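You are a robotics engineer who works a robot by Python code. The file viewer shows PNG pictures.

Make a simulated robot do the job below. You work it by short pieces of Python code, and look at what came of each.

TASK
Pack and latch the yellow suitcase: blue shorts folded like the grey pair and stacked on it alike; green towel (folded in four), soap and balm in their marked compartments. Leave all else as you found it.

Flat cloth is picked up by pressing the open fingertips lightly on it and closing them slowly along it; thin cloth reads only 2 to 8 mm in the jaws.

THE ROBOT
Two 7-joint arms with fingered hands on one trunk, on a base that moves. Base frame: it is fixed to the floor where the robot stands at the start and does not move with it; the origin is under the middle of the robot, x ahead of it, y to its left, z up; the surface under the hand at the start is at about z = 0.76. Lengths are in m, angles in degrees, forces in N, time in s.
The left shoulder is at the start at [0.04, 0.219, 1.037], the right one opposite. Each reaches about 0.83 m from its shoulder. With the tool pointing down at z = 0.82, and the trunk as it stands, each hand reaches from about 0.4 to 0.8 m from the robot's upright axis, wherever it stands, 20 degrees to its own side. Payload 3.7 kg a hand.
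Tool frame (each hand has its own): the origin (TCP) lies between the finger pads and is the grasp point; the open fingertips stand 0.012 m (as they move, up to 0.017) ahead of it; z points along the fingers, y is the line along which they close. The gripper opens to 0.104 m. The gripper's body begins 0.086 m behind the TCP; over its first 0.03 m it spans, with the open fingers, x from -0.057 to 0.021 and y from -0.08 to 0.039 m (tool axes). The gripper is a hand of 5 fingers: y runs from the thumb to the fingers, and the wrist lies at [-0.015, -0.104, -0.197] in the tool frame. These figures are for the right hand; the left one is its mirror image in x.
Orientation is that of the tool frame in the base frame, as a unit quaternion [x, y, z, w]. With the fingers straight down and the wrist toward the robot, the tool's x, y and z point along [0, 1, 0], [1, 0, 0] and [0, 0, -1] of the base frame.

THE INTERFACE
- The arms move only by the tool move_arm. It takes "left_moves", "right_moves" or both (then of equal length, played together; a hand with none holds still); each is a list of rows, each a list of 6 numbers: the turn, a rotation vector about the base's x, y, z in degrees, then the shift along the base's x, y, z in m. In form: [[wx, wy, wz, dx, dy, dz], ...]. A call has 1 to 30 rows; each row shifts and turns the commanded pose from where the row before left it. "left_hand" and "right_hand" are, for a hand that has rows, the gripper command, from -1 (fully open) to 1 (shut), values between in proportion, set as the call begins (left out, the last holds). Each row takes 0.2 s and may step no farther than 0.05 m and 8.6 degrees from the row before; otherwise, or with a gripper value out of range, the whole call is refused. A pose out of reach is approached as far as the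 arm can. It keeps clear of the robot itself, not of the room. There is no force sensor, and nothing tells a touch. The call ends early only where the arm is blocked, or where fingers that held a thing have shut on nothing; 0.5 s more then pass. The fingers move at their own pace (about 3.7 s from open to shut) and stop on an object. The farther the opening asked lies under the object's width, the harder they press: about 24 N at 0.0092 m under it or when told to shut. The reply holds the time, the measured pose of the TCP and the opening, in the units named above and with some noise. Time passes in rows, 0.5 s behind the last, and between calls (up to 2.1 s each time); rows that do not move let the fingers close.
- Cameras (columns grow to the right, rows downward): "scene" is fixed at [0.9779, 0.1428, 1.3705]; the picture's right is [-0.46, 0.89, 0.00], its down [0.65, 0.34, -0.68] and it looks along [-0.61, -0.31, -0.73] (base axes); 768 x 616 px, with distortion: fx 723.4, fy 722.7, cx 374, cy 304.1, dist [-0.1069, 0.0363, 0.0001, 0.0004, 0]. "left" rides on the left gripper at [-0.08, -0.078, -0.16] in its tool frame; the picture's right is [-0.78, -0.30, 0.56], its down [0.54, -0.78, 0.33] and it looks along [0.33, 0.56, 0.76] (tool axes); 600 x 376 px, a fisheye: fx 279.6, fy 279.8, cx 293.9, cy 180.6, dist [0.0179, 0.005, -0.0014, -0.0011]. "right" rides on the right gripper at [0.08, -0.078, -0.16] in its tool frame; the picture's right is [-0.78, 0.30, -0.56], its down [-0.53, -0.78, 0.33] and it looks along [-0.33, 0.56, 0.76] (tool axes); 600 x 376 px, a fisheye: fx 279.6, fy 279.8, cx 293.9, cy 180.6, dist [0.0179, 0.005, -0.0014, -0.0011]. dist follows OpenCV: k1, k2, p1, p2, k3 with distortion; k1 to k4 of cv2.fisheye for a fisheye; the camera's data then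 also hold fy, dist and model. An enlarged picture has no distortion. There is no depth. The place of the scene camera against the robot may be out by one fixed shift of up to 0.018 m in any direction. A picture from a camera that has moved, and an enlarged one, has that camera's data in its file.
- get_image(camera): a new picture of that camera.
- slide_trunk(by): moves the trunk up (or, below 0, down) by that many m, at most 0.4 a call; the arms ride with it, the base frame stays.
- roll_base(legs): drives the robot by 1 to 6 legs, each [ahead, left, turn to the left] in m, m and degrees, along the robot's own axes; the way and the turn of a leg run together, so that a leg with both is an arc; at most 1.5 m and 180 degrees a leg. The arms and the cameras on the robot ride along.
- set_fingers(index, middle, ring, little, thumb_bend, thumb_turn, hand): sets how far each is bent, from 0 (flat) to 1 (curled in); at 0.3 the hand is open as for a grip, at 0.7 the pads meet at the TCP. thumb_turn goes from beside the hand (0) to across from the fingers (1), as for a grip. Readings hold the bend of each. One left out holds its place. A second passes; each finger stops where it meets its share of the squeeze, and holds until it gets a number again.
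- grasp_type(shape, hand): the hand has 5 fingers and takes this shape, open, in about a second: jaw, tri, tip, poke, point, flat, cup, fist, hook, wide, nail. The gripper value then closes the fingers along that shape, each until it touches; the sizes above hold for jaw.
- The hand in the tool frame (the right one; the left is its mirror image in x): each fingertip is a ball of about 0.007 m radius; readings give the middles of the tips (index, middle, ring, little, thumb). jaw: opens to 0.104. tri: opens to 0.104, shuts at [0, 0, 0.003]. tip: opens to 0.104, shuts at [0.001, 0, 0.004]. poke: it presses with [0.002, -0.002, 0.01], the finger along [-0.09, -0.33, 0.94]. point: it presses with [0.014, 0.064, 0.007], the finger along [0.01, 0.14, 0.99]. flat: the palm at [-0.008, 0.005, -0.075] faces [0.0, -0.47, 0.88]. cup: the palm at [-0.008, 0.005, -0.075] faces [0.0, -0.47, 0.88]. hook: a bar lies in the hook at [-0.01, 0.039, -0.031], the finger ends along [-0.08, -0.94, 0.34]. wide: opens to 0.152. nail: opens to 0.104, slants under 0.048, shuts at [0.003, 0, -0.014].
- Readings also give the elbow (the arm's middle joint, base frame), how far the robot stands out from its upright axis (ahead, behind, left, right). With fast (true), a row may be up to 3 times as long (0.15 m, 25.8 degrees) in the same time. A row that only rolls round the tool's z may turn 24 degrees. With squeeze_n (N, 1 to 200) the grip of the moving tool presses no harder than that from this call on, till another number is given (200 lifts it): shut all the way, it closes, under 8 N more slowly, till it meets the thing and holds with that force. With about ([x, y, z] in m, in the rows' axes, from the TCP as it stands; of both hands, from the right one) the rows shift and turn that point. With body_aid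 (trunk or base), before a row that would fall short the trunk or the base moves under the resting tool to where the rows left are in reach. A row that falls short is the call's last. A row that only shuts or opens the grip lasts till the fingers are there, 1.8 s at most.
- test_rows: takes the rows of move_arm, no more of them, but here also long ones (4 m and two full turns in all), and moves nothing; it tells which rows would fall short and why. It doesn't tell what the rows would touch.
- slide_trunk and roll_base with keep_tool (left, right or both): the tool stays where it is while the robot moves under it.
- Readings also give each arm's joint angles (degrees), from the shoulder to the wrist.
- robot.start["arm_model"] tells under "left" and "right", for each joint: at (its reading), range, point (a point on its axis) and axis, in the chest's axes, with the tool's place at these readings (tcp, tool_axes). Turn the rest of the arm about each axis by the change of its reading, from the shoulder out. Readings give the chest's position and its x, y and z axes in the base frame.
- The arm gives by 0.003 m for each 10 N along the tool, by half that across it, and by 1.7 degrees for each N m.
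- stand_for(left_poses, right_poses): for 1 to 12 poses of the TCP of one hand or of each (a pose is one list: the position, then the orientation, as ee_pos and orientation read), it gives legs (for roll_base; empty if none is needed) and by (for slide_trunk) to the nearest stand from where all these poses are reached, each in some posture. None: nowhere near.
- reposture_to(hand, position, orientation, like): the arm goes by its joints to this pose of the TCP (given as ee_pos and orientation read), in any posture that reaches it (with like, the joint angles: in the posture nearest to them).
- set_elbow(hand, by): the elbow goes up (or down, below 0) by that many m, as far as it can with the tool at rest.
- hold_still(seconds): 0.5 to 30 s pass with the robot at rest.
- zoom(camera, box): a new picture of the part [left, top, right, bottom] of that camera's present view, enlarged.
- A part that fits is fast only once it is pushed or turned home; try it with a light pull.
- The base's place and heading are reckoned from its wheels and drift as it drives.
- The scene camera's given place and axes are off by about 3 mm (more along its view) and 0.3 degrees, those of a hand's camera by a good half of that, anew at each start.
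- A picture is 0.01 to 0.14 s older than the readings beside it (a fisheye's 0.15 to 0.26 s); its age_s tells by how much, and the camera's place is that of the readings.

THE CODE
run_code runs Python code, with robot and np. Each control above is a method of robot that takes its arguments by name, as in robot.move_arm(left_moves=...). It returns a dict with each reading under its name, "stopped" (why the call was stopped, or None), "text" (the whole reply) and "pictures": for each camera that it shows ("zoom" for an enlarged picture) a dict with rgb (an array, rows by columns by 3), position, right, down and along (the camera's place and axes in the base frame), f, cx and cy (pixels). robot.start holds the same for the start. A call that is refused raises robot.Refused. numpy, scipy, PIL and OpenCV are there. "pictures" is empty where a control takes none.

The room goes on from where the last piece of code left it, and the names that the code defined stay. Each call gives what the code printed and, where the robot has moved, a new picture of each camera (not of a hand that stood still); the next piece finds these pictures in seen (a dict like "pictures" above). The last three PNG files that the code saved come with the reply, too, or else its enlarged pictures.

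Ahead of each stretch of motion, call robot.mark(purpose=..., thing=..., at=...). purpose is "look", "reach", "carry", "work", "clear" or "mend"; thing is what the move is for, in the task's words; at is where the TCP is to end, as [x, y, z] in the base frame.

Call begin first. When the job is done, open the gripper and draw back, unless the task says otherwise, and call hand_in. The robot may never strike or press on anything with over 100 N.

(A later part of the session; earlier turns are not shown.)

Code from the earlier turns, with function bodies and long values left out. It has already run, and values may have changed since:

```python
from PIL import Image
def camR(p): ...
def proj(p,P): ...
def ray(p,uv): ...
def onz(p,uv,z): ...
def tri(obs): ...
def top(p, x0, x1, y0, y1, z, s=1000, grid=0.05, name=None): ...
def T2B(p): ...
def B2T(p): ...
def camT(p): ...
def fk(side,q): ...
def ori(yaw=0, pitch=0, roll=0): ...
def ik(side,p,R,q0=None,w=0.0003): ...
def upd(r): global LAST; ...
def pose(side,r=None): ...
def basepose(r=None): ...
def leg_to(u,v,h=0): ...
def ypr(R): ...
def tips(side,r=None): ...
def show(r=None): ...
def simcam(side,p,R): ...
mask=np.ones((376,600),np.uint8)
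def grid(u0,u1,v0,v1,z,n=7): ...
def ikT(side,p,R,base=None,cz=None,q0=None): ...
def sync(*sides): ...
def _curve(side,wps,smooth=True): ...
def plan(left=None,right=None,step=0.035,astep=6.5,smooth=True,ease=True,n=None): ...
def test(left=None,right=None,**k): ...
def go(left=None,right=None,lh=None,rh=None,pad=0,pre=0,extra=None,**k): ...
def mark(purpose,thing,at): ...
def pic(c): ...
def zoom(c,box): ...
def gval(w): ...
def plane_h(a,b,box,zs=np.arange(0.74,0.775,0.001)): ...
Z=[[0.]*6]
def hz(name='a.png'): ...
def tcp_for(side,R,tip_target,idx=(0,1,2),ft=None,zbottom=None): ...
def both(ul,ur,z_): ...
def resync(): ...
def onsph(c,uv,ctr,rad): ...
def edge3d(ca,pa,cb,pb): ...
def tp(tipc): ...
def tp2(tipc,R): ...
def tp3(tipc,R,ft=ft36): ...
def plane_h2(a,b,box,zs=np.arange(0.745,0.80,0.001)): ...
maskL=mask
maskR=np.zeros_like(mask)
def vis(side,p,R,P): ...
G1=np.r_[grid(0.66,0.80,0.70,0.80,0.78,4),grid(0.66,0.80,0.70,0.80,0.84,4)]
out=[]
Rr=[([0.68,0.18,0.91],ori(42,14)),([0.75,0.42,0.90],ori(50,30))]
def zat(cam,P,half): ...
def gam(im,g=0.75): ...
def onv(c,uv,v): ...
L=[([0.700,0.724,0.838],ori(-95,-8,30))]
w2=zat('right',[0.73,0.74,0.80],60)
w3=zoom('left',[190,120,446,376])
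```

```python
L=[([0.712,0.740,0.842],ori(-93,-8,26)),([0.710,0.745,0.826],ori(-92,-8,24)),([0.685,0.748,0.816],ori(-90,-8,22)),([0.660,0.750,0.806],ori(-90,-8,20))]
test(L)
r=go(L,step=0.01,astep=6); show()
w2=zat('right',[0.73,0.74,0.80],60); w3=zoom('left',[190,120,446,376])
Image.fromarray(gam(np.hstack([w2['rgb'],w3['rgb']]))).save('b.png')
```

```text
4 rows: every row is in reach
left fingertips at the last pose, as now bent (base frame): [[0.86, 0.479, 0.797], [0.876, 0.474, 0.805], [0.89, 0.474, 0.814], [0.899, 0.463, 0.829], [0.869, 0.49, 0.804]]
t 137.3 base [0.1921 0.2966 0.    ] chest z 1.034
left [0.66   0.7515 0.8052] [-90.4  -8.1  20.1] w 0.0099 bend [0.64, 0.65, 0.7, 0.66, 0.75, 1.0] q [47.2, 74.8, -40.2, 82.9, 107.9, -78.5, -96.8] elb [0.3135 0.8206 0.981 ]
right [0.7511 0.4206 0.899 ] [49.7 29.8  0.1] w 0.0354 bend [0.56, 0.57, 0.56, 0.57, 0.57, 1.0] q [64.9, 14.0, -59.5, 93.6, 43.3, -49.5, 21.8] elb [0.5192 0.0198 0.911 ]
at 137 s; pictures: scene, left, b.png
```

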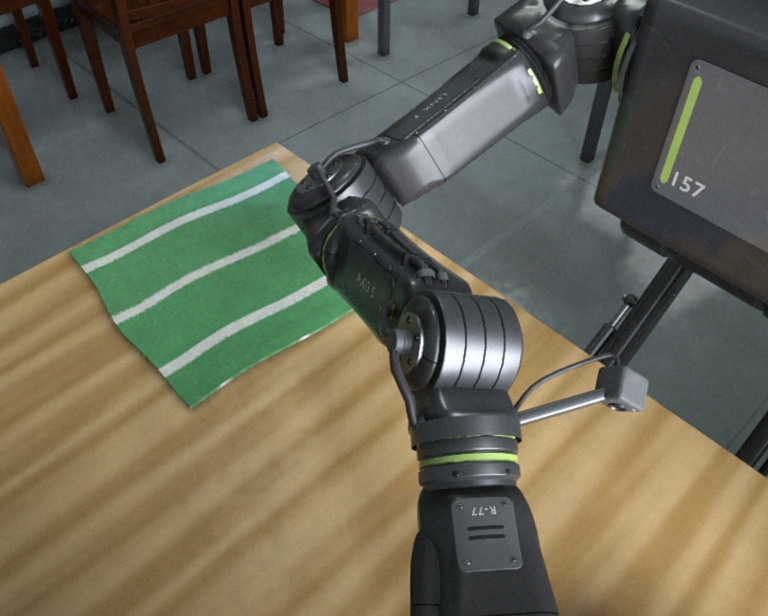

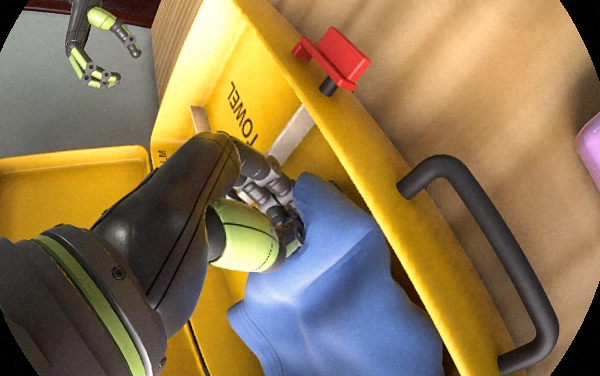

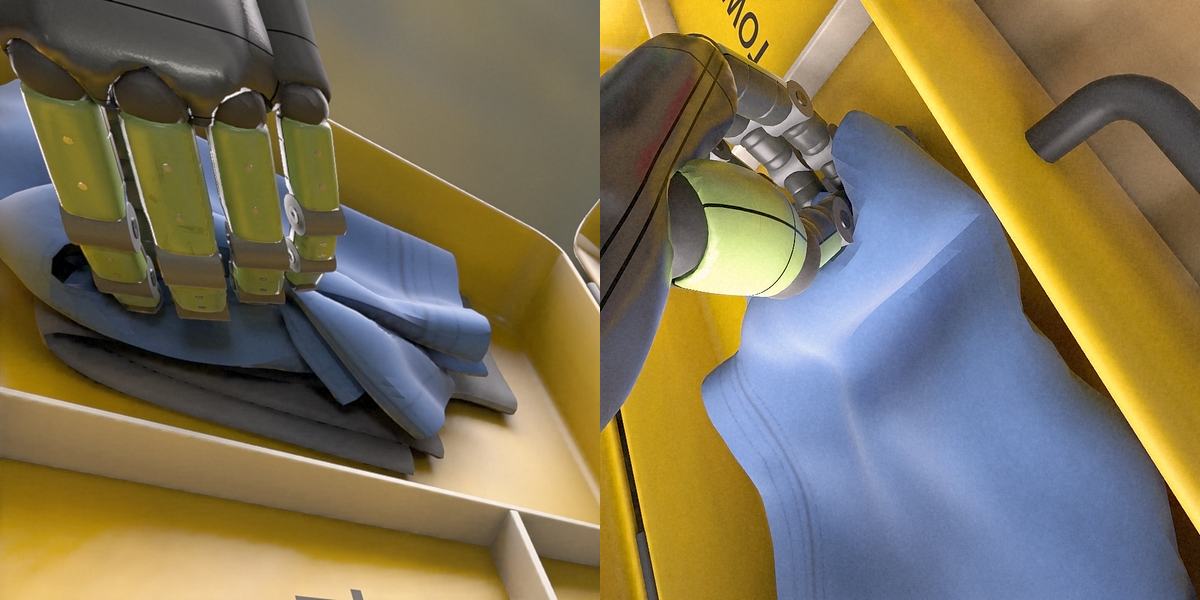

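```python
print('fold corner',onz(w3,(250,112),0.80),'lower tip',onz(w2,(343,403),0.781),'upper tip',onz(w2,(420,438),0.781))
L=[([0.658,0.746,0.796],ori(-90,-8,10)),([0.672,0.742,0.795],ori(-90,-8,4))]
r=go(L,step=0.008,astep=4); show()
w1=zat('right',[0.73,0.74,0.80],60)
mark('clear','blue shorts',[0.66,0.74,0.88])
L=[([0.672,0.733,0.803],ori(-90,-6,3)),([0.665,0.735,0.87],ori(-80,-4,3))]
r=go(L,step=0.016,lh=gval(0.026),pre=3); show()
w2=zat('right',[0.73,0.74,0.80],60); w3=zoom('left',[190,120,446,376])
Image.fromarray(gam(np.hstack([w1['rgb'],w2['rgb'],w3['rgb']]))).save('b.png')
top(pic('left'),0.58,0.9,0.66,0.97,0.79,s=1900,grid=0.02,name='a.png')
```

```text
fold corner [0.636 0.718 0.8  ] lower tip [0.7216 0.7228 0.781 ] upper tip [0.7505 0.7115 0.781 ]
t 139.0 base [0.1921 0.2966 0.    ] chest z 1.0348
left [0.6712 0.7434 0.7952] [-90.3  -7.7   3.7] w 0.0097 bend [0.64, 0.66, 0.7, 0.66, 0.75, 1.0] q [60.9, 61.4, -47.4, 66.2, 100.2, -96.1, -89.6] elb [0.3837 0.7902 0.9669]
right [0.751  0.4206 0.899 ] [49.7 29.8  0.1] w 0.0354 bend [0.56, 0.57, 0.56, 0.57, 0.57, 1.0] q [64.8, 14.0, -59.6, 93.6, 43.2, -49.4, 21.9] elb [0.5186 0.0196 0.912 ]
t 142.0 base [0.1921 0.2966 0.    ] chest z 1.0348
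left [0.6656 0.7369 0.8694] [-80.   -3.9   3.2] w 0.026 bend [0.6, 0.6, 0.6, 0.6, 0.6, 1.0] q [65.2, 64.7, -42.8, 70.8, 103.8, -98.7, -74.5] elb [0.3729 0.7991 0.9869]
right [0.7512 0.4205 0.8989] [49.7 29.8  0.1] w 0.0354 bend [0.56, 0.57, 0.56, 0.57, 0.57, 1.0] q [64.8, 14.1, -59.6, 93.7, 43.2, -49.4, 21.9] elb [0.5186 0.0196 0.912 ]
at 142 s; pictures: scene, left, b.png, a.png
```

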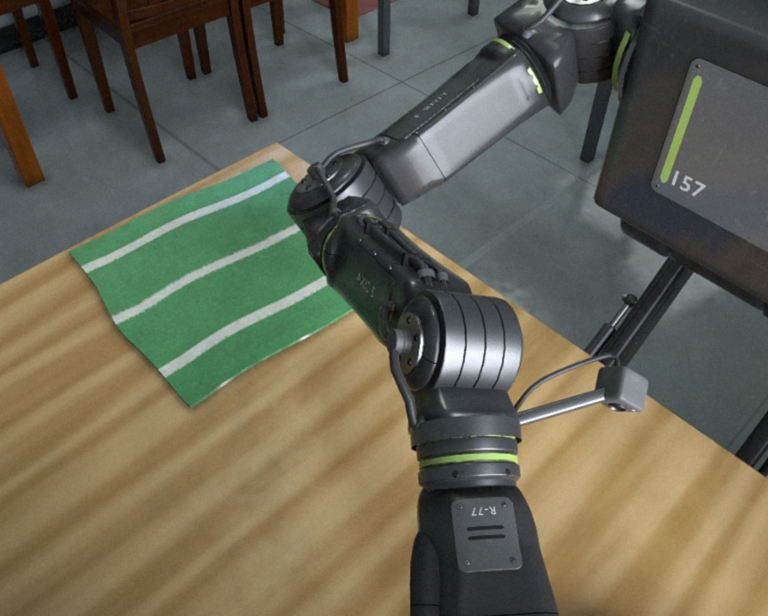

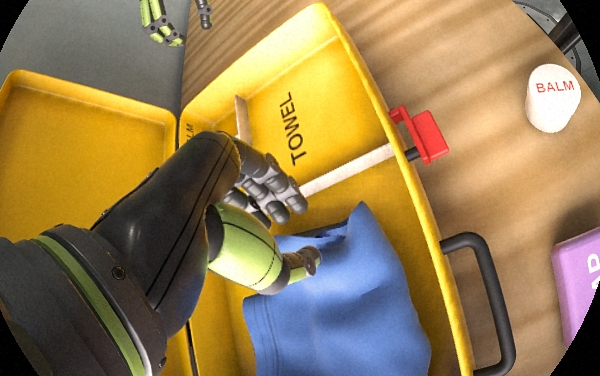

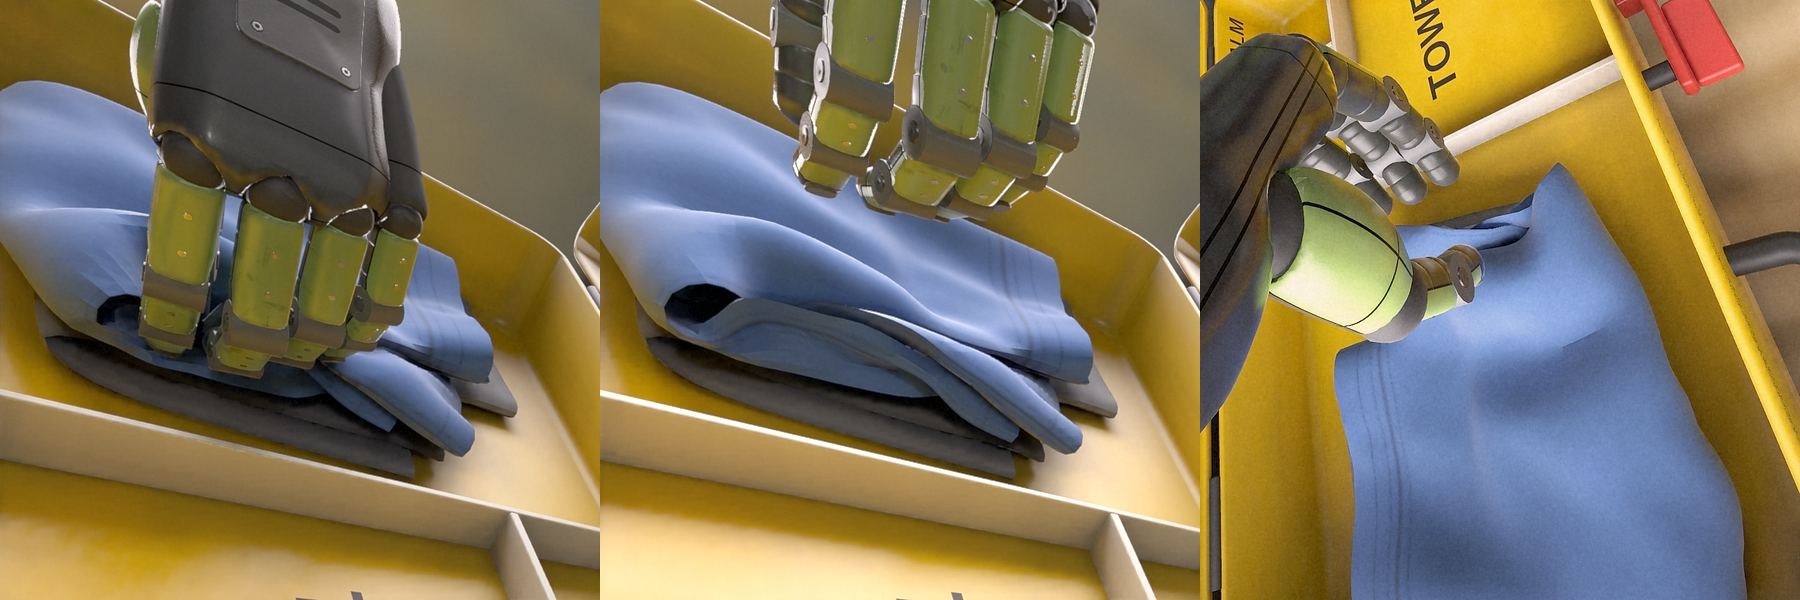

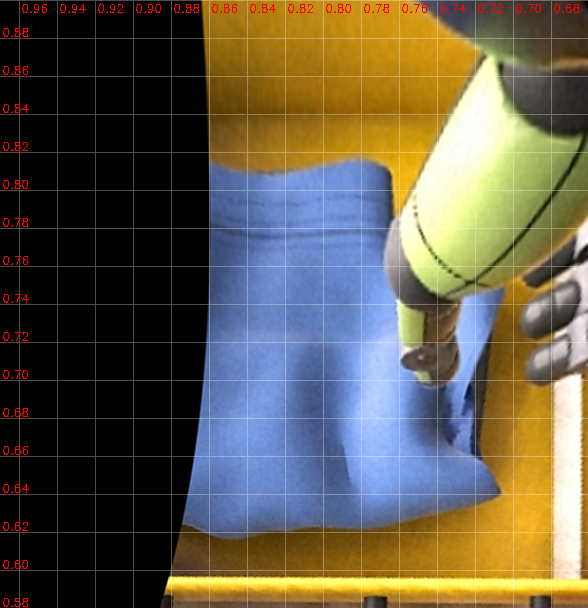

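```python
mark('work','blue shorts',[0.675,0.766,0.798])
L=[([0.672,0.766,0.845],ori(-85,-3,2)),([0.674,0.766,0.7985],ori(-85,-3,0))]
r=go(L,step=0.016,lh=gval(0.052),pre=1); show()
w1=zat('right',[0.73,0.74,0.80],60)
mark('clear','blue shorts',[0.62,0.80,0.92])
L=[([0.672,0.768,0.85],ori(-80,-2,0)),([0.64,0.79,0.905],ori(-35,0,3)),([0.62,0.80,0.915],ori(8,0,8))]
r=go(L,step=0.03,astep=7.5); show()
w2=zat('right',[0.73,0.78,0.80],70); V5=zoom('left',[230,70,536,376])
Image.fromarray(gam(np.hstack([w1['rgb'],w2['rgb'],V5['rgb']]))).save('b.png')
top(V5,0.58,0.9,0.66,0.97,0.79,s=1900,grid=0.02,name='a.png')
```

```text
t 144.4 base [0.1921 0.2966 0.    ] chest z 1.0349
left [0.6737 0.7681 0.799 ] [-85.   -2.6   0.3] w 0.0501 bend [0.5, 0.51, 0.5, 0.5, 0.53, 1.0] q [63.0, 58.4, -44.5, 53.2, 100.3, -101.1, -91.6] elb [0.3982 0.7814 0.9682]
right [0.7506 0.4206 0.8993] [49.7 29.8  0.1] w 0.0354 bend [0.56, 0.57, 0.56, 0.57, 0.57, 1.0] q [64.8, 14.1, -59.6, 93.7, 43.1, -49.4, 21.9] elb [0.5186 0.0196 0.912 ]
t 147.9 base [0.1921 0.2966 0.    ] chest z 1.0344
left [0.6198 0.8016 0.9137] [8.2 0.4 7.9] w 0.0519 bend [0.5, 0.5, 0.5, 0.5, 0.5, 1.0] q [52.1, 93.8, -39.3, 108.8, 74.2, -70.2, 24.1] elb [0.2352 0.8358 1.053 ]
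right [0.7509 0.4207 0.899 ] [49.7 29.8  0.1] w 0.0354 bend [0.56, 0.57, 0.56, 0.57, 0.57, 1.0] q [64.8, 14.0, -59.6, 93.5, 43.3, -49.4, 21.8] elb [0.5194 0.0199 0.912 ]
at 148 s; pictures: scene, left, b.png, a.png
```

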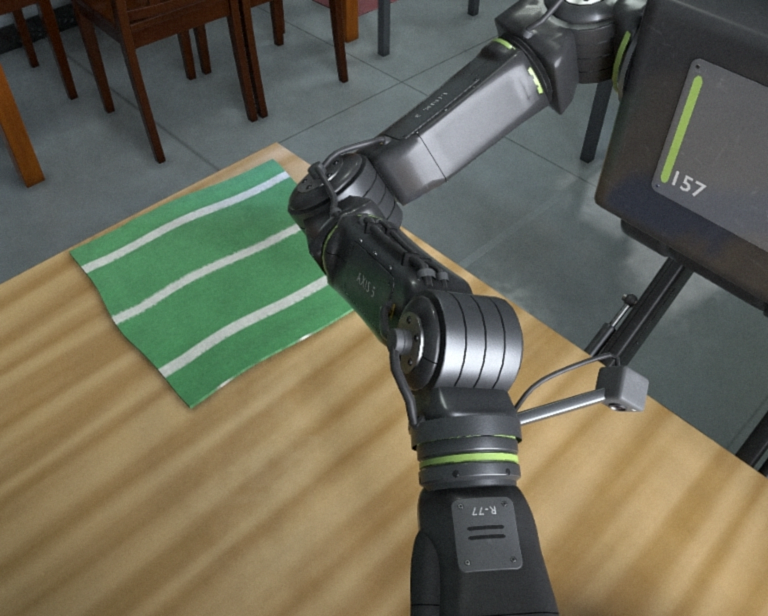

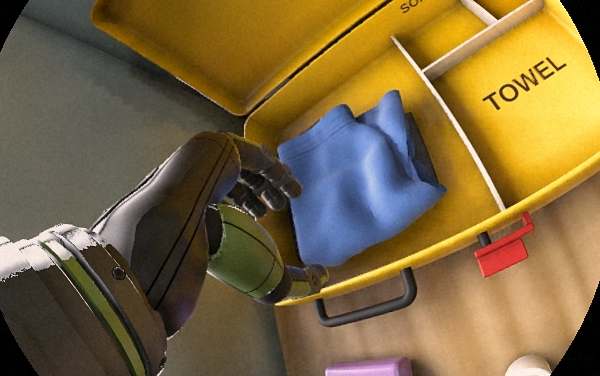

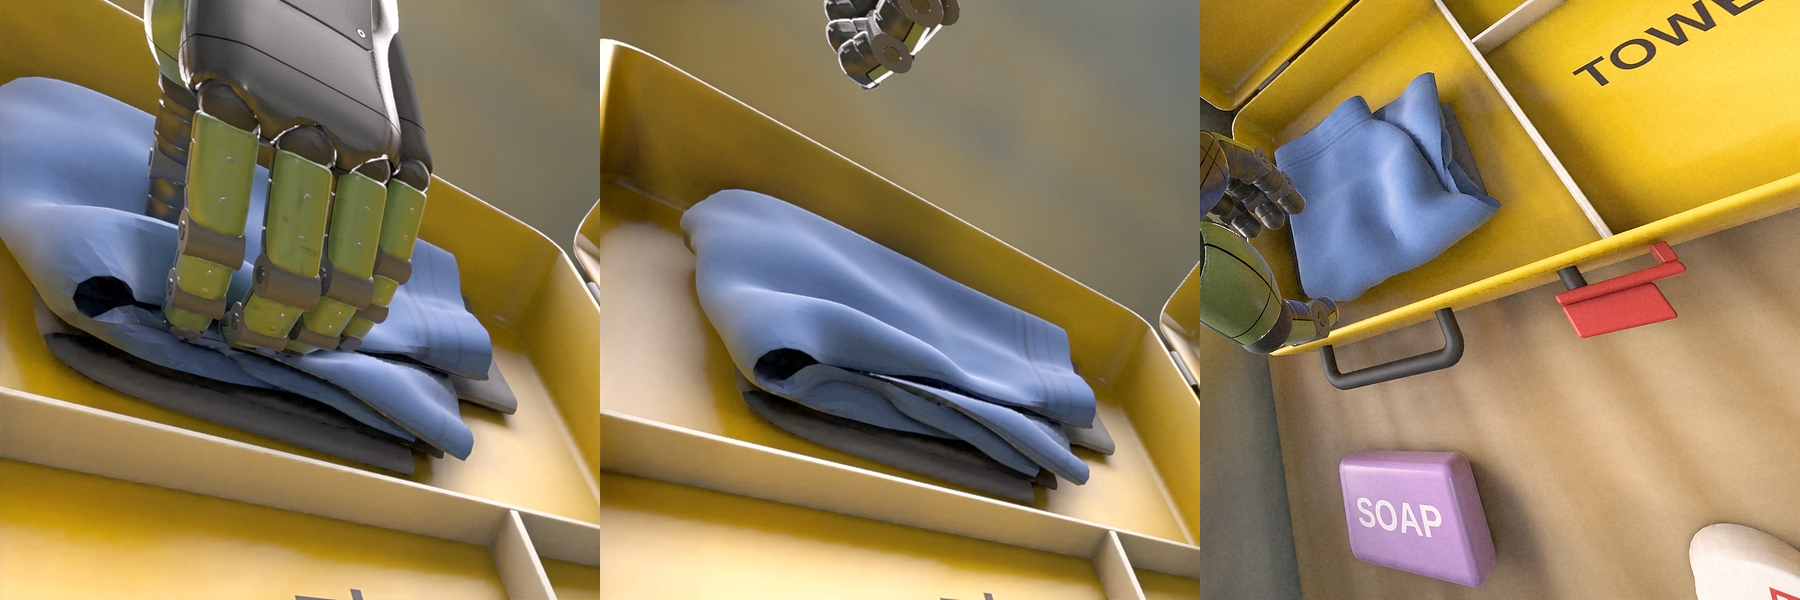

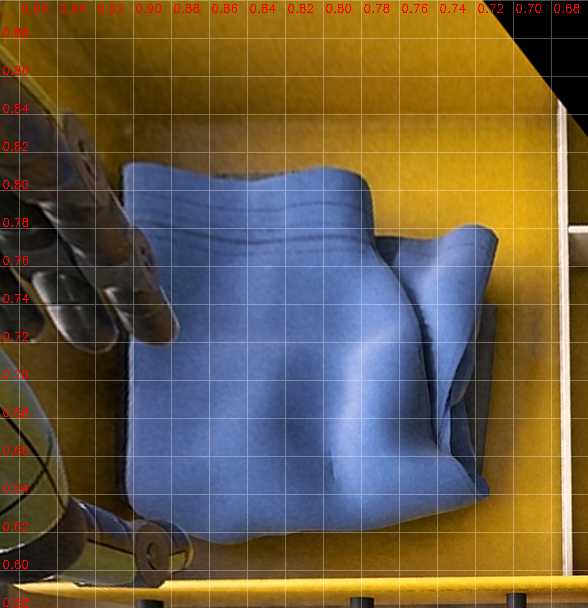

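```python
for uv,v in [((190,292),0.785),((250,305),0.77),((130,192),0.87),((290,250),0.88),((440,315),0.90),((230,367),0.735),((300,380),0.735),((470,380),0.785)]: print(uv,onv(w2,uv,v))
print(*tri([(w2,(175,388)),(V5,(300,205))]))
print(*tri([(w2,(486,480)),(V5,(234,73))]))
print('grey corner',*tri([(w2,(432,501)),(V5,(250,103))]))
```

```text
(190, 292) [0.6463 0.785  0.7997]
(250, 305) [0.6651 0.77   0.8117]
(130, 192) [0.6271 0.87   0.8018]
(290, 250) [0.6936 0.88   0.806 ]
(440, 315) [0.786  0.9    0.8016]
(230, 367) [0.6588 0.735  0.7937]
(300, 380) [0.6841 0.735  0.7989]
(470, 380) [0.7749 0.785  0.8119]
[0.6407 0.7133 0.787 ] [0.0001 0.0001]
[0.7744 0.7076 0.7885] [0.0004 0.0004]
grey corner [0.7541 0.71   0.7626] [0.0009 0.0009]
at 148 s; pictures: none, as the robot has not moved
```

```python
mark('reach','green towel',[0.70,-0.01,0.80])
r=upd(robot.roll_base(legs=[leg_to(-0.005,-0.10,-4)])); show(); resync()
RT4=ori(-4,0)
L=[([0.62,0.12,0.87],ori(-2,0,2)),([0.695,-0.012,0.805],RT4)]
Rr=[([0.65,-0.19,0.86],ori(10,8)),([0.678,-0.262,0.805],RT4)]
test(L,Rr)
r=go(L,Rr,step=0.04,lh=gval(0.03),rh=gval(0.03)); show()
T1={'left':pic('left'),'right':pic('right'),'scene':pic('scene')}
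A=top(T1['left'],0.60,0.78,-0.16,0.08,0.759,s=2400,grid=0.02); B=top(T1['right'],0.60,0.78,-0.34,-0.10,0.759,s=2400,grid=0.02)
Image.fromarray(np.hstack([A,B])).save('a.png')
```

```text
t 150.9 base [-0.0058 -0.0878 -4.5   ] chest z 1.0346
left [0.4641 0.3789 0.9148] [3.7 0.4 7.9] w 0.0519 bend [0.5, 0.5, 0.5, 0.5, 0.5, 1.0] q [52.2, 93.8, -39.2, 108.7, 74.3, -70.3, 23.8] elb [0.0841 0.4432 1.0522]
right [ 0.5652 -0.0112  0.8995] [45.3 29.9  0.1] w 0.0354 bend [0.56, 0.57, 0.56, 0.57, 0.57, 1.0] q [64.8, 14.1, -59.5, 93.6, 43.3, -49.4, 21.8] elb [ 0.303  -0.393   0.9119]
resync left [0.4644 0.3791 0.9145] [3.6605 0.3606 7.8692]
resync right [ 0.5649 -0.0117  0.8991] [45.1745 29.8937  0.2487]
15 rows: every row is in reach
left fingertips at the last pose, as now bent (base frame): [[0.68, -0.259, 0.801], [0.686, -0.243, 0.801], [0.694, -0.228, 0.805], [0.702, -0.215, 0.817], [0.621, -0.227, 0.802]]
right fingertips at the last pose, as now bent (base frame): [[0.58, -0.476, 0.801], [0.573, -0.492, 0.801], [0.567, -0.507, 0.805], [0.563, -0.522, 0.817], [0.532, -0.462, 0.802]]
t 154.7 base [-0.0059 -0.0879 -4.5   ] chest z 1.034
left [ 0.6953 -0.0129  0.8052] [-3.9 -0.   0. ] w 0.0293 bend [0.58, 0.58, 0.58, 0.59, 0.58, 1.0] q [70.1, 16.0, -54.1, 60.8, 36.6, -74.0, 35.1] elb [0.3561 0.1758 0.9411]
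right [ 0.6796 -0.2628  0.8046] [-3.9  0.1 -0.1] w 0.0321 bend [0.58, 0.58, 0.59, 0.58, 0.57, 1.0] q [72.3, 15.6, -58.4, 58.8, 39.8, -71.7, 35.7] elb [ 0.3148 -0.4019  0.9509]
at 155 s; pictures: scene, right, left, a.png
```

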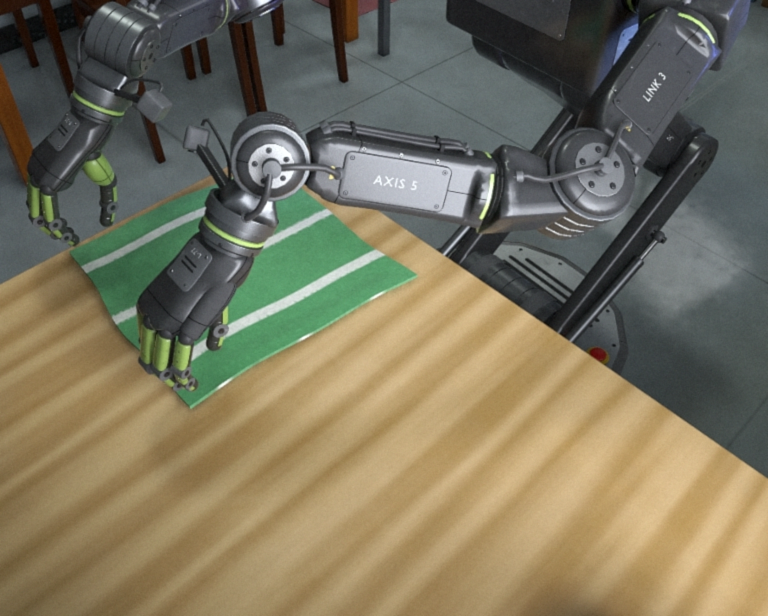

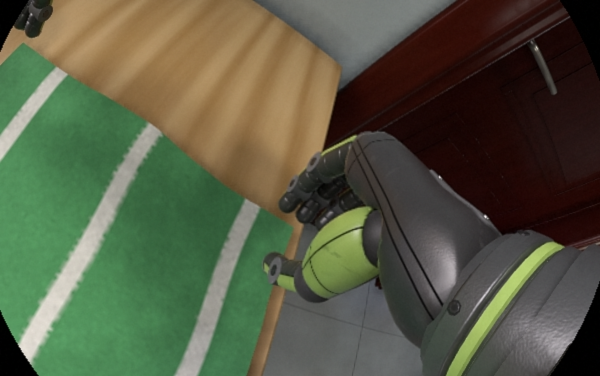

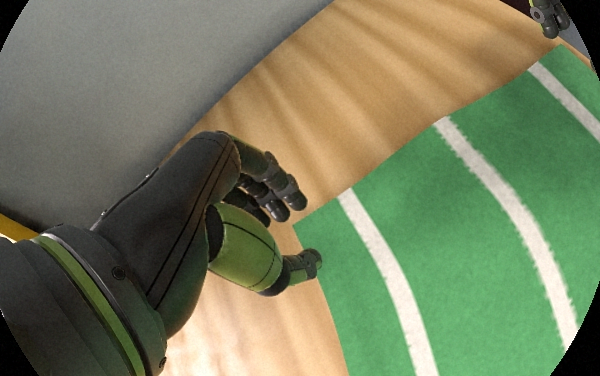

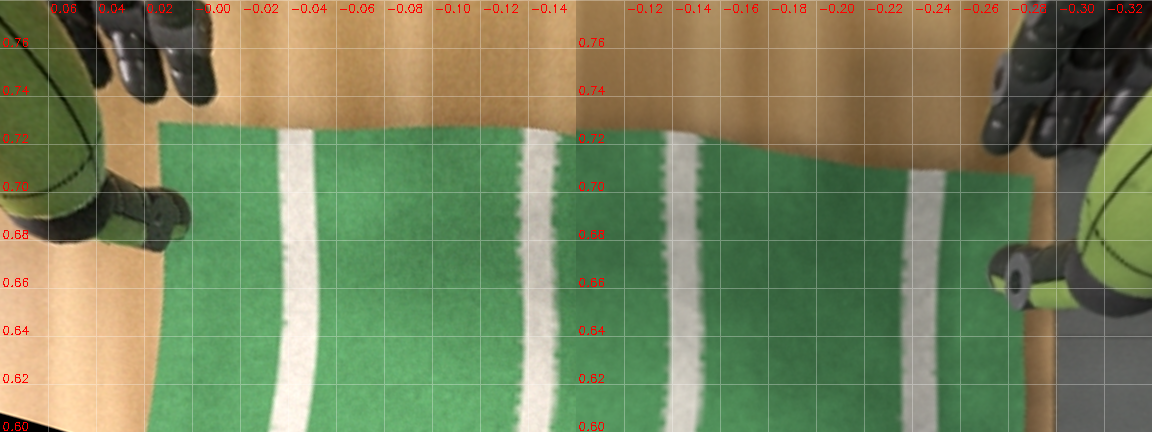

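```python
r=go([([0.701,-0.013,0.769],RT4)],[([0.681,-0.263,0.769],RT4)],step=0.013); show(); print(tips('left'),tips('right'))
mark('work','green towel',[0.701,-0.013,0.77])
r=upd(robot.move_arm(left_moves=Z*2,right_moves=Z*2,left_hand=1,right_hand=1)); show()
hz('a.png')
sc=pic('scene'); top(sc,0.36,0.78,-0.33,0.1,0.766,s=1800,grid=0.02,name='b.png')
```

```text
off right [ 0.0011 -0.0011  0.0037] 0.4
t 156.0 base [-0.0059 -0.0878 -4.5   ] chest z 1.0345
left [ 0.7011 -0.0141  0.7724] [-4.1  0.4 -0.1] w 0.0294 bend [0.58, 0.59, 0.58, 0.59, 0.58, 1.0] q [68.5, 15.1, -56.5, 56.8, 36.5, -68.4, 35.4] elb [0.3536 0.1707 0.932 ]
right [ 0.6821 -0.2641  0.7727] [-3.9  0.4  0. ] w 0.0313 bend [0.6, 0.59, 0.61, 0.61, 0.58, 1.0] q [69.6, 14.9, -58.8, 56.2, 38.2, -67.4, 35.5] elb [ 0.311  -0.3978  0.9369]
[[ 0.7221 -0.0219  0.7686]
 [ 0.7228 -0.0048  0.7679]
 [ 0.7255  0.0121  0.7733]
 [ 0.7281  0.0275  0.7842]
 [ 0.6787 -0.0129  0.769 ]] [[ 0.7029 -0.26    0.7687]
 [ 0.7029 -0.2764  0.7699]
 [ 0.6978 -0.2933  0.7725]
 [ 0.7007 -0.309   0.7856]
 [ 0.6604 -0.2632  0.7706]]
t 158.4 base [-0.0059 -0.0879 -4.5   ] chest z 1.0344
left [ 0.7009 -0.015   0.7734] [-4.1  0.3 -0.2] w 0.0 bend [0.69, 0.71, 0.72, 0.72, 0.7, 1.0] q [68.6, 15.0, -56.5, 56.7, 36.6, -68.4, 35.3] elb [0.3537 0.1698 0.9319]
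right [ 0.6823 -0.2645  0.7731] [-3.9  0.4  0. ] w 0.005 bend [0.67, 0.69, 0.71, 0.71, 0.69, 1.0] q [69.6, 14.8, -58.8, 56.1, 38.2, -67.3, 35.4] elb [ 0.311  -0.3978  0.9369]
at 158 s; pictures: scene, right, left, a.png, b.png
```

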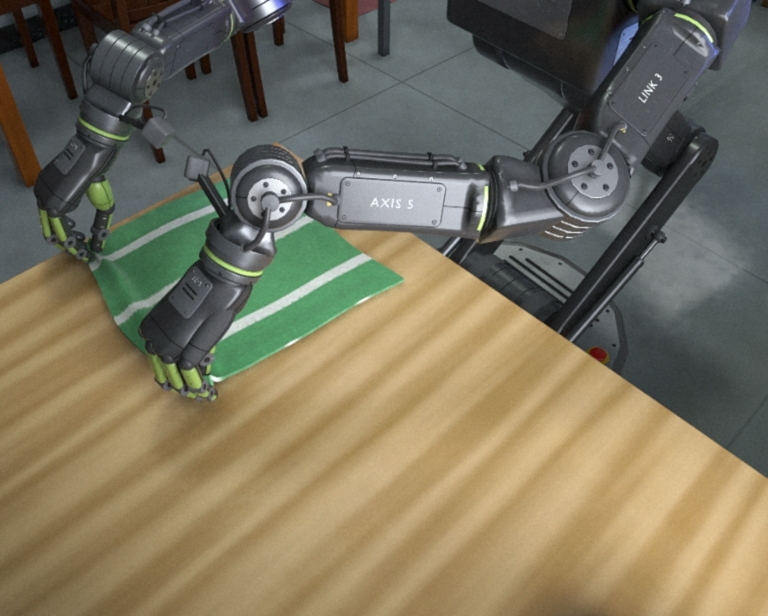

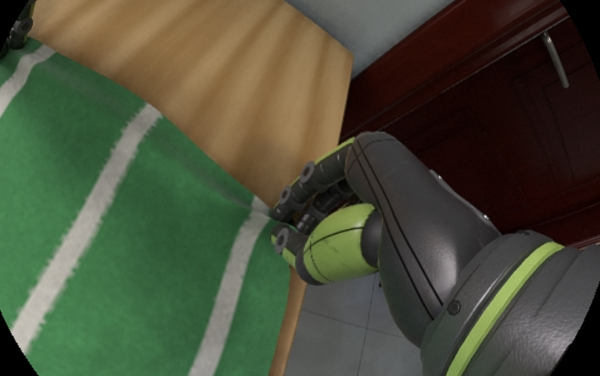

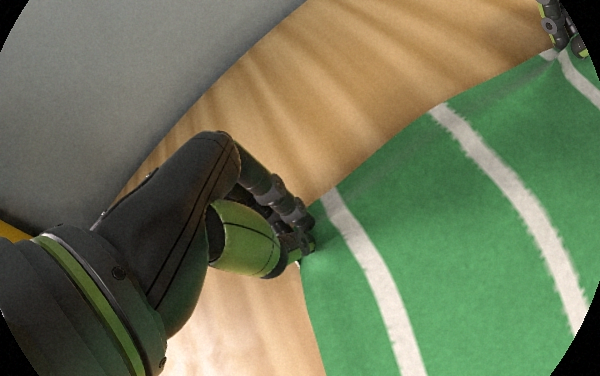

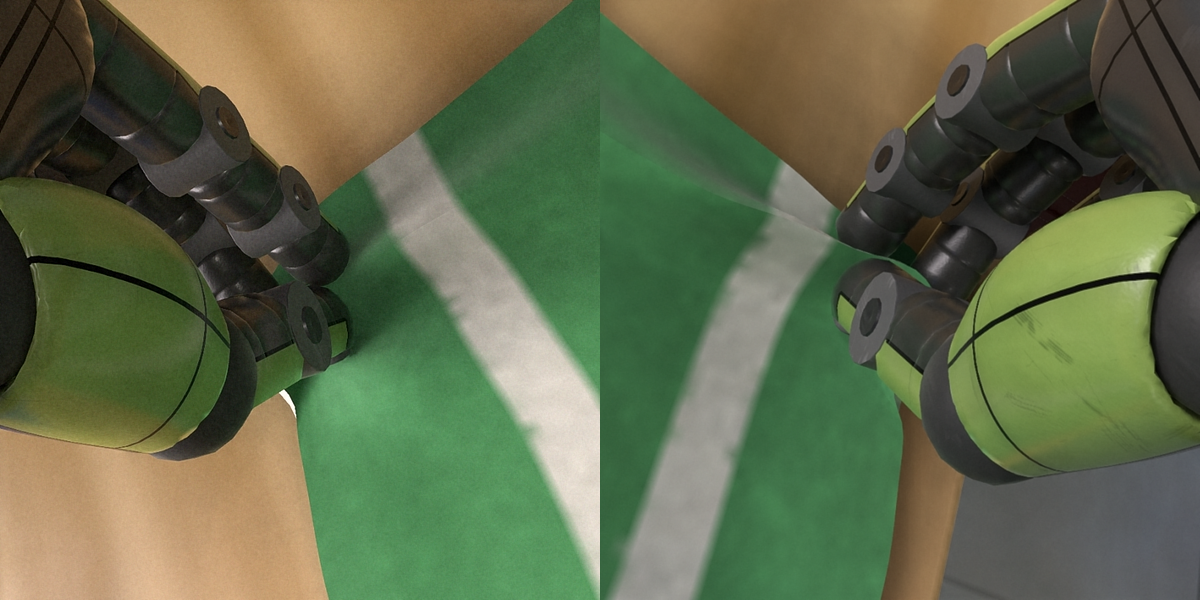

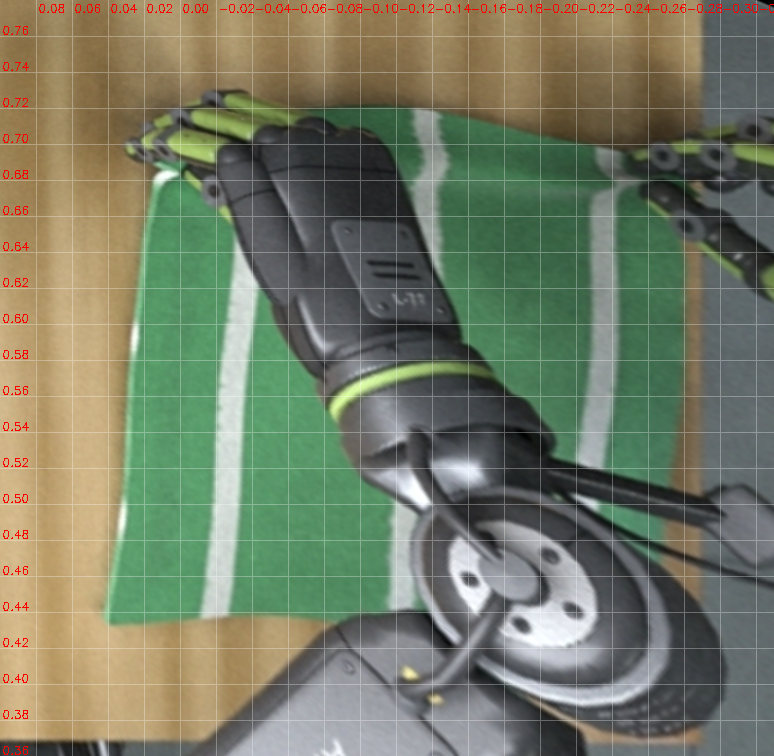

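```python
r=go([([0.690,-0.012,0.80],RT4)],[([0.670,-0.262,0.80],RT4)],step=0.012); show()
hz('a.png')
```

```text
t 159.8 base [-0.0059 -0.0878 -4.5   ] chest z 1.0345
left [ 0.6901 -0.0131  0.8005] [-3.9  0.  -0.2] w 0.0 bend [0.68, 0.71, 0.72, 0.72, 0.7, 1.0] q [69.6, 17.1, -55.5, 62.7, 37.2, -73.9, 36.6] elb [0.3541 0.1815 0.9381]
right [ 0.6716 -0.2631  0.8006] [-3.9  0.1 -0.1] w 0.0022 bend [0.66, 0.71, 0.71, 0.71, 0.7, 1.0] q [70.8, 16.8, -57.8, 62.1, 38.8, -72.7, 36.9] elb [ 0.3097 -0.4088  0.9428]
at 160 s; pictures: scene, right, left, a.png
```

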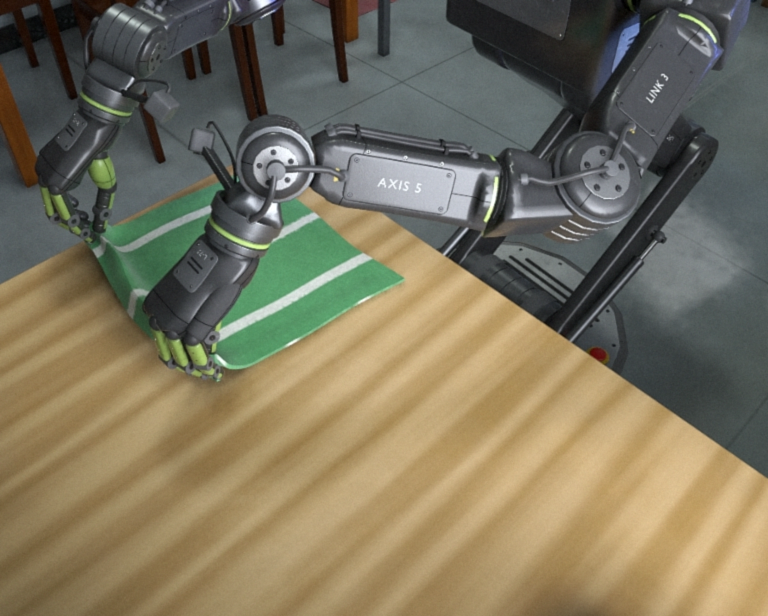

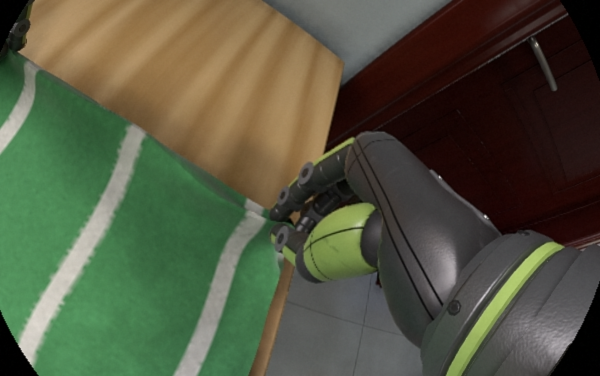

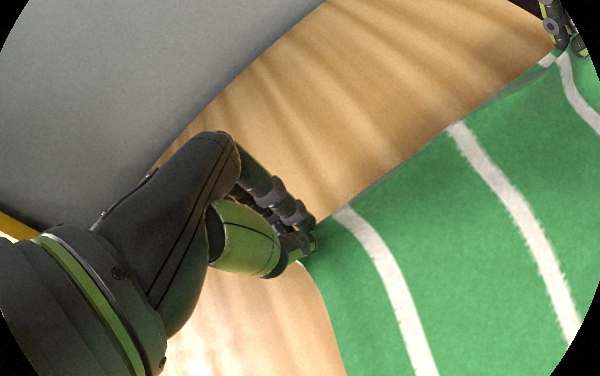

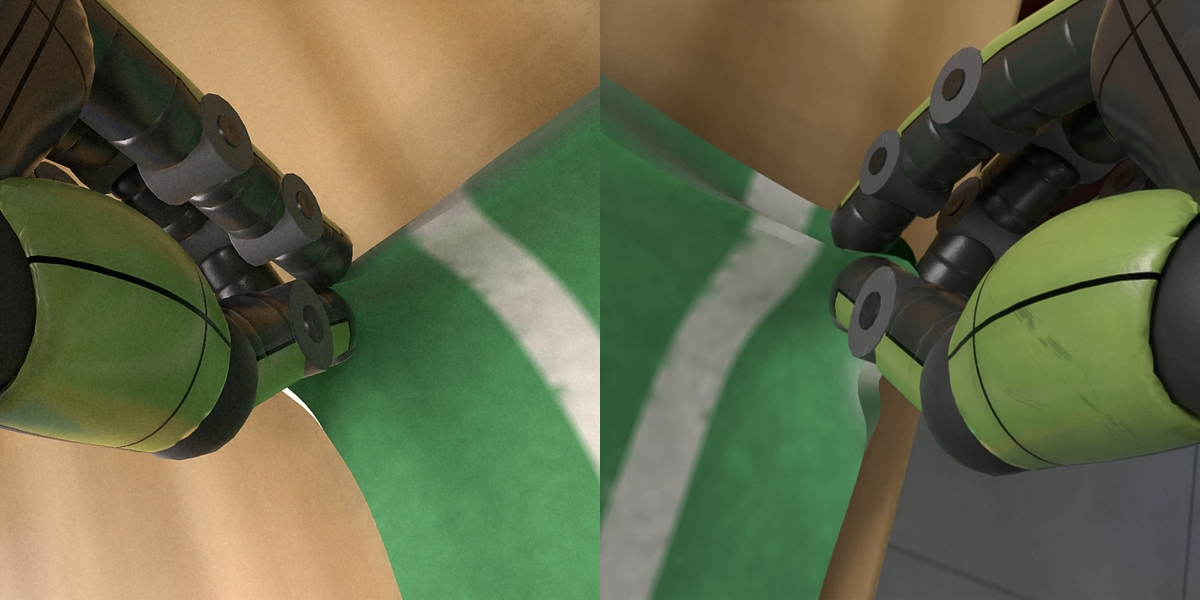

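```python
mark('work','green towel',[0.485,0.006,0.79])
L=[([0.655,-0.008,0.85],ori(-4,6)),([0.59,-0.002,0.868],ori(-4,16)),([0.52,0.003,0.838],ori(-4,27)),([0.486,0.006,0.795],ori(-4,35))]
Rr=[([p[0]-0.02,p[1]-0.2505,p[2]],R_) for p,R_ in L]
test(L,Rr)
r=go(L,Rr,step=0.022); show()
k3=zoom('scene',[130,110,470,400]); Image.fromarray(k3['rgb']).save('b.png'); hz('a.png')
```

```text
9 rows: every row is in reach
left fingertips at the last pose, as now bent (base frame): [[0.464, -0.163, 0.794], [0.47, -0.147, 0.794], [0.471, -0.129, 0.795], [0.473, -0.113, 0.806], [0.454, -0.153, 0.787]]
right fingertips at the last pose, as now bent (base frame): [[0.375, -0.381, 0.798], [0.362, -0.398, 0.797], [0.352, -0.412, 0.797], [0.341, -0.424, 0.808], [0.36, -0.381, 0.793]]
t 162.9 base [-0.0059 -0.0879 -4.5   ] chest z 1.0344
left [0.4853 0.0051 0.7952] [-4.1 34.7 -0. ] w 0.0 bend [0.67, 0.71, 0.72, 0.72, 0.7, 1.0] q [39.4, 43.5, -67.0, 132.2, -15.7, -82.4, 75.2] elb [0.232  0.3194 0.852 ]
right [ 0.4667 -0.2456  0.7953] [-3.8 34.7  0. ] w 0.0021 bend [0.64, 0.71, 0.71, 0.71, 0.7, 1.0] q [42.6, 42.6, -70.5, 131.6, -15.1, -82.9, 76.8] elb [ 0.1772 -0.5239  0.8581]
at 163 s; pictures: scene, right, left, b.png, a.png
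```

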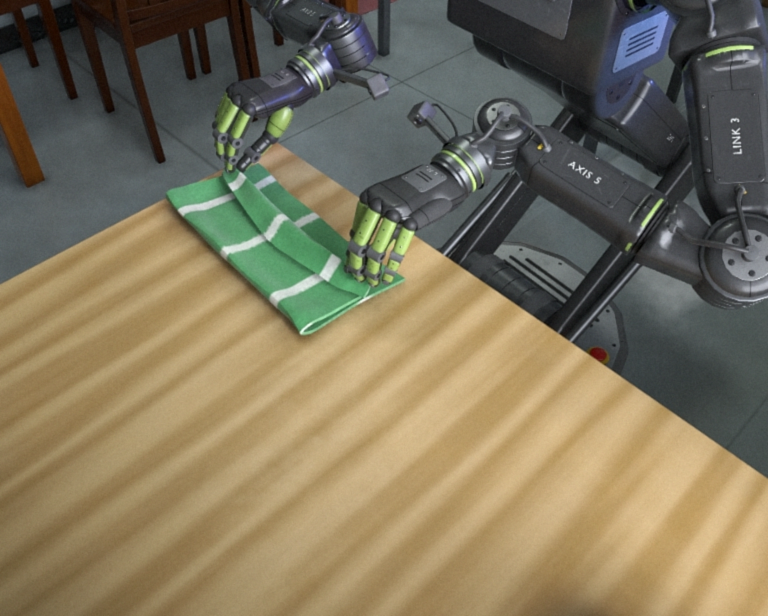

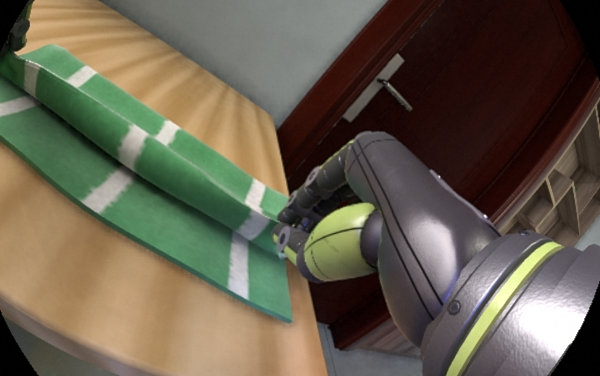

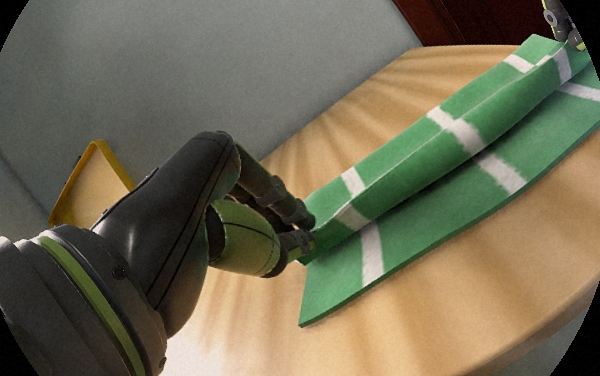

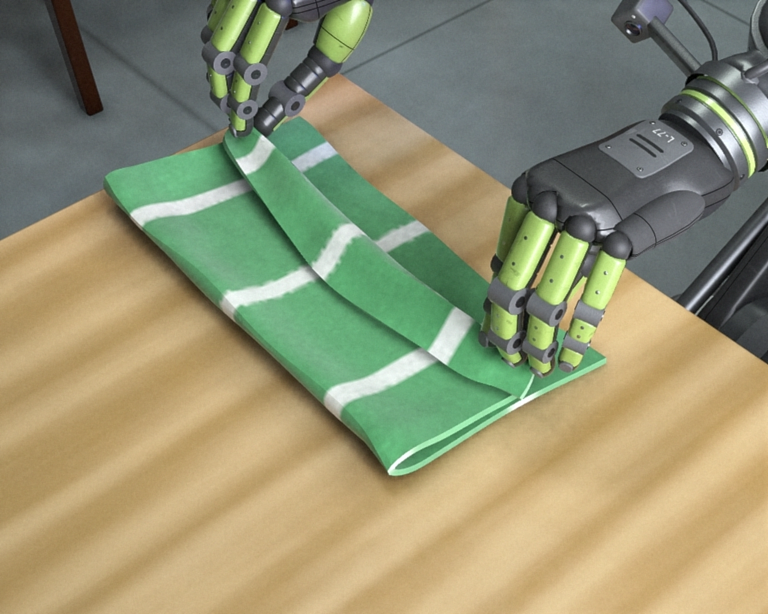

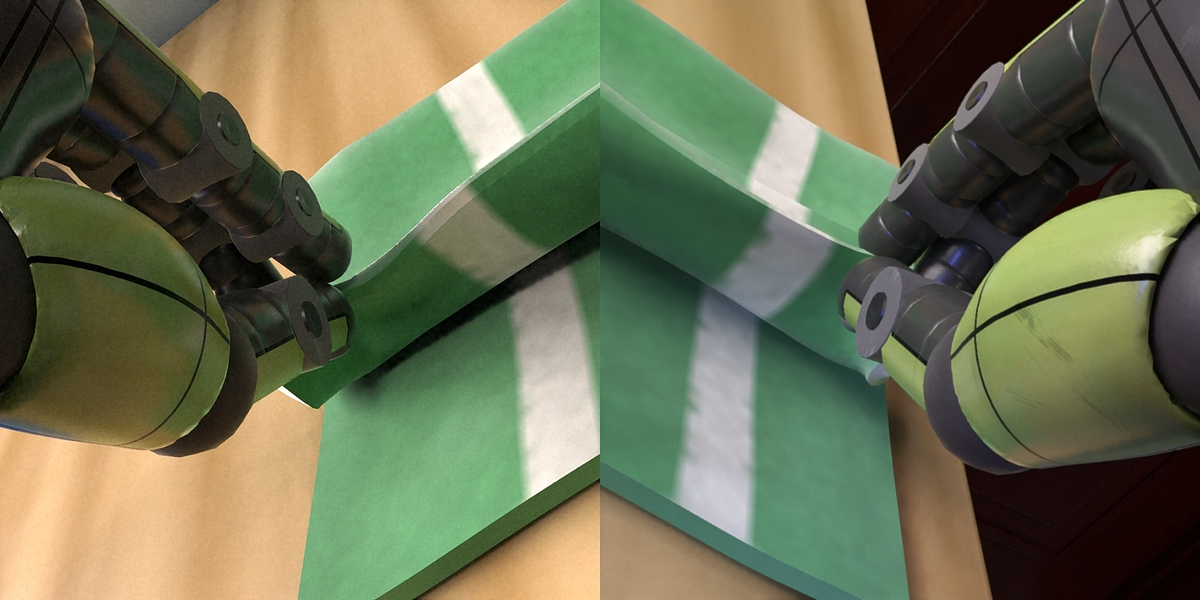

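```python
top(k3,0.38,0.64,-0.31,0.08,0.772,s=2400,grid=0.02,name='a.png')
T2={'left':pic('left'),'right':pic('right')}
print(onz(T2['left'],(300,326),0.756),onz(T2['right'],(292,321),0.756))
print(onz(k3,(607,360),0.764),onz(k3,(300,117),0.766),onz(k3,(390,470),0.772),onz(k3,(105,180),0.772),onz(k3,(520,400),0.775))
```

```text
[0.4423 0.0366 0.756 ] [ 0.4251 -0.2738  0.756 ]
[0.4314 0.0409 0.764 ] [ 0.4186 -0.2635  0.766 ] [0.5781 0.0257 0.772 ] [ 0.5541 -0.2879  0.772 ] [0.4959 0.0376 0.775 ]
at 163 s; pictures: a.png
```

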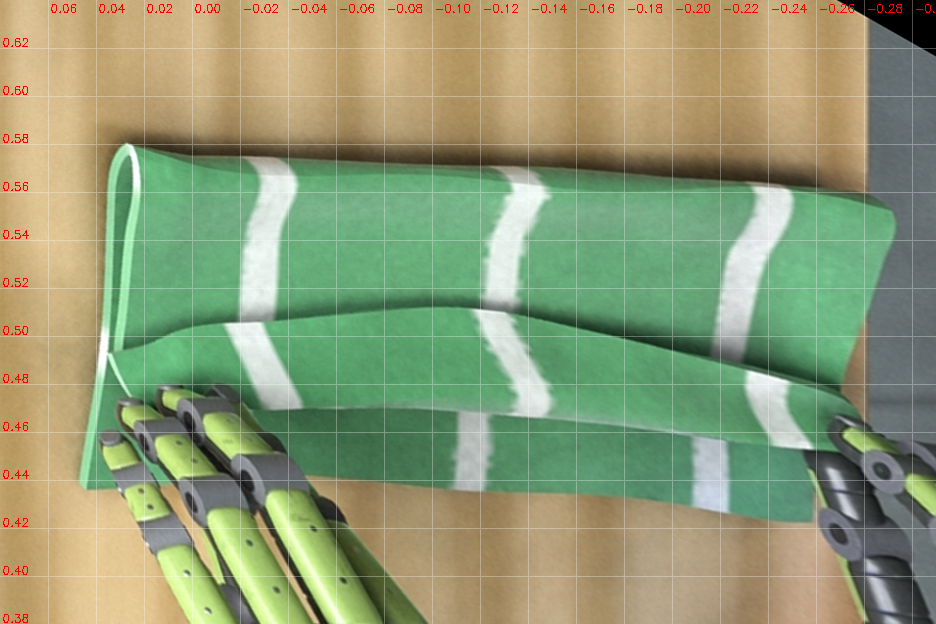

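```python
r=go([([0.489,0.007,0.792],None)],[([0.479,-0.243,0.792],None)],step=0.007)
mark('clear','green towel',[0.49,-0.01,0.825])
L=[([0.480,0.004,0.805],ori(-4,26)),([0.492,-0.015,0.825],ori(-4,5,-4))]
Rr=[([0.470,-0.241,0.805],ori(-4,26)),([0.482,-0.225,0.825],ori(-4,5,4))]
r=go(L,Rr,step=0.02,lh=gval(0.035),rh=gval(0.035),pre=3); show()
k3=zoom('scene',[130,110,470,400]); Image.fromarray(k3['rgb']).save('b.png')
top(k3,0.38,0.64,-0.31,0.08,0.772,s=2400,grid=0.02,name='a.png')
```

```text
t 166.8 base [-0.0059 -0.0878 -4.5   ] chest z 1.034
left [ 0.4921 -0.0158  0.8256] [-3.7  5.1 -4.1] w 0.0366 bend [0.56, 0.56, 0.57, 0.56, 0.56, 1.0] q [54.9, 34.9, -53.3, 121.6, 32.4, -96.1, 63.6] elb [0.2955 0.2766 0.89  ]
right [ 0.483  -0.2263  0.8254] [-4.  5.  4.] w 0.0349 bend [0.56, 0.56, 0.57, 0.57, 0.57, 1.0] q [57.5, 33.9, -56.1, 119.3, 33.4, -94.5, 64.1] elb [ 0.2441 -0.491   0.8981]
at 167 s; pictures: scene, right, left, b.png, a.png
```

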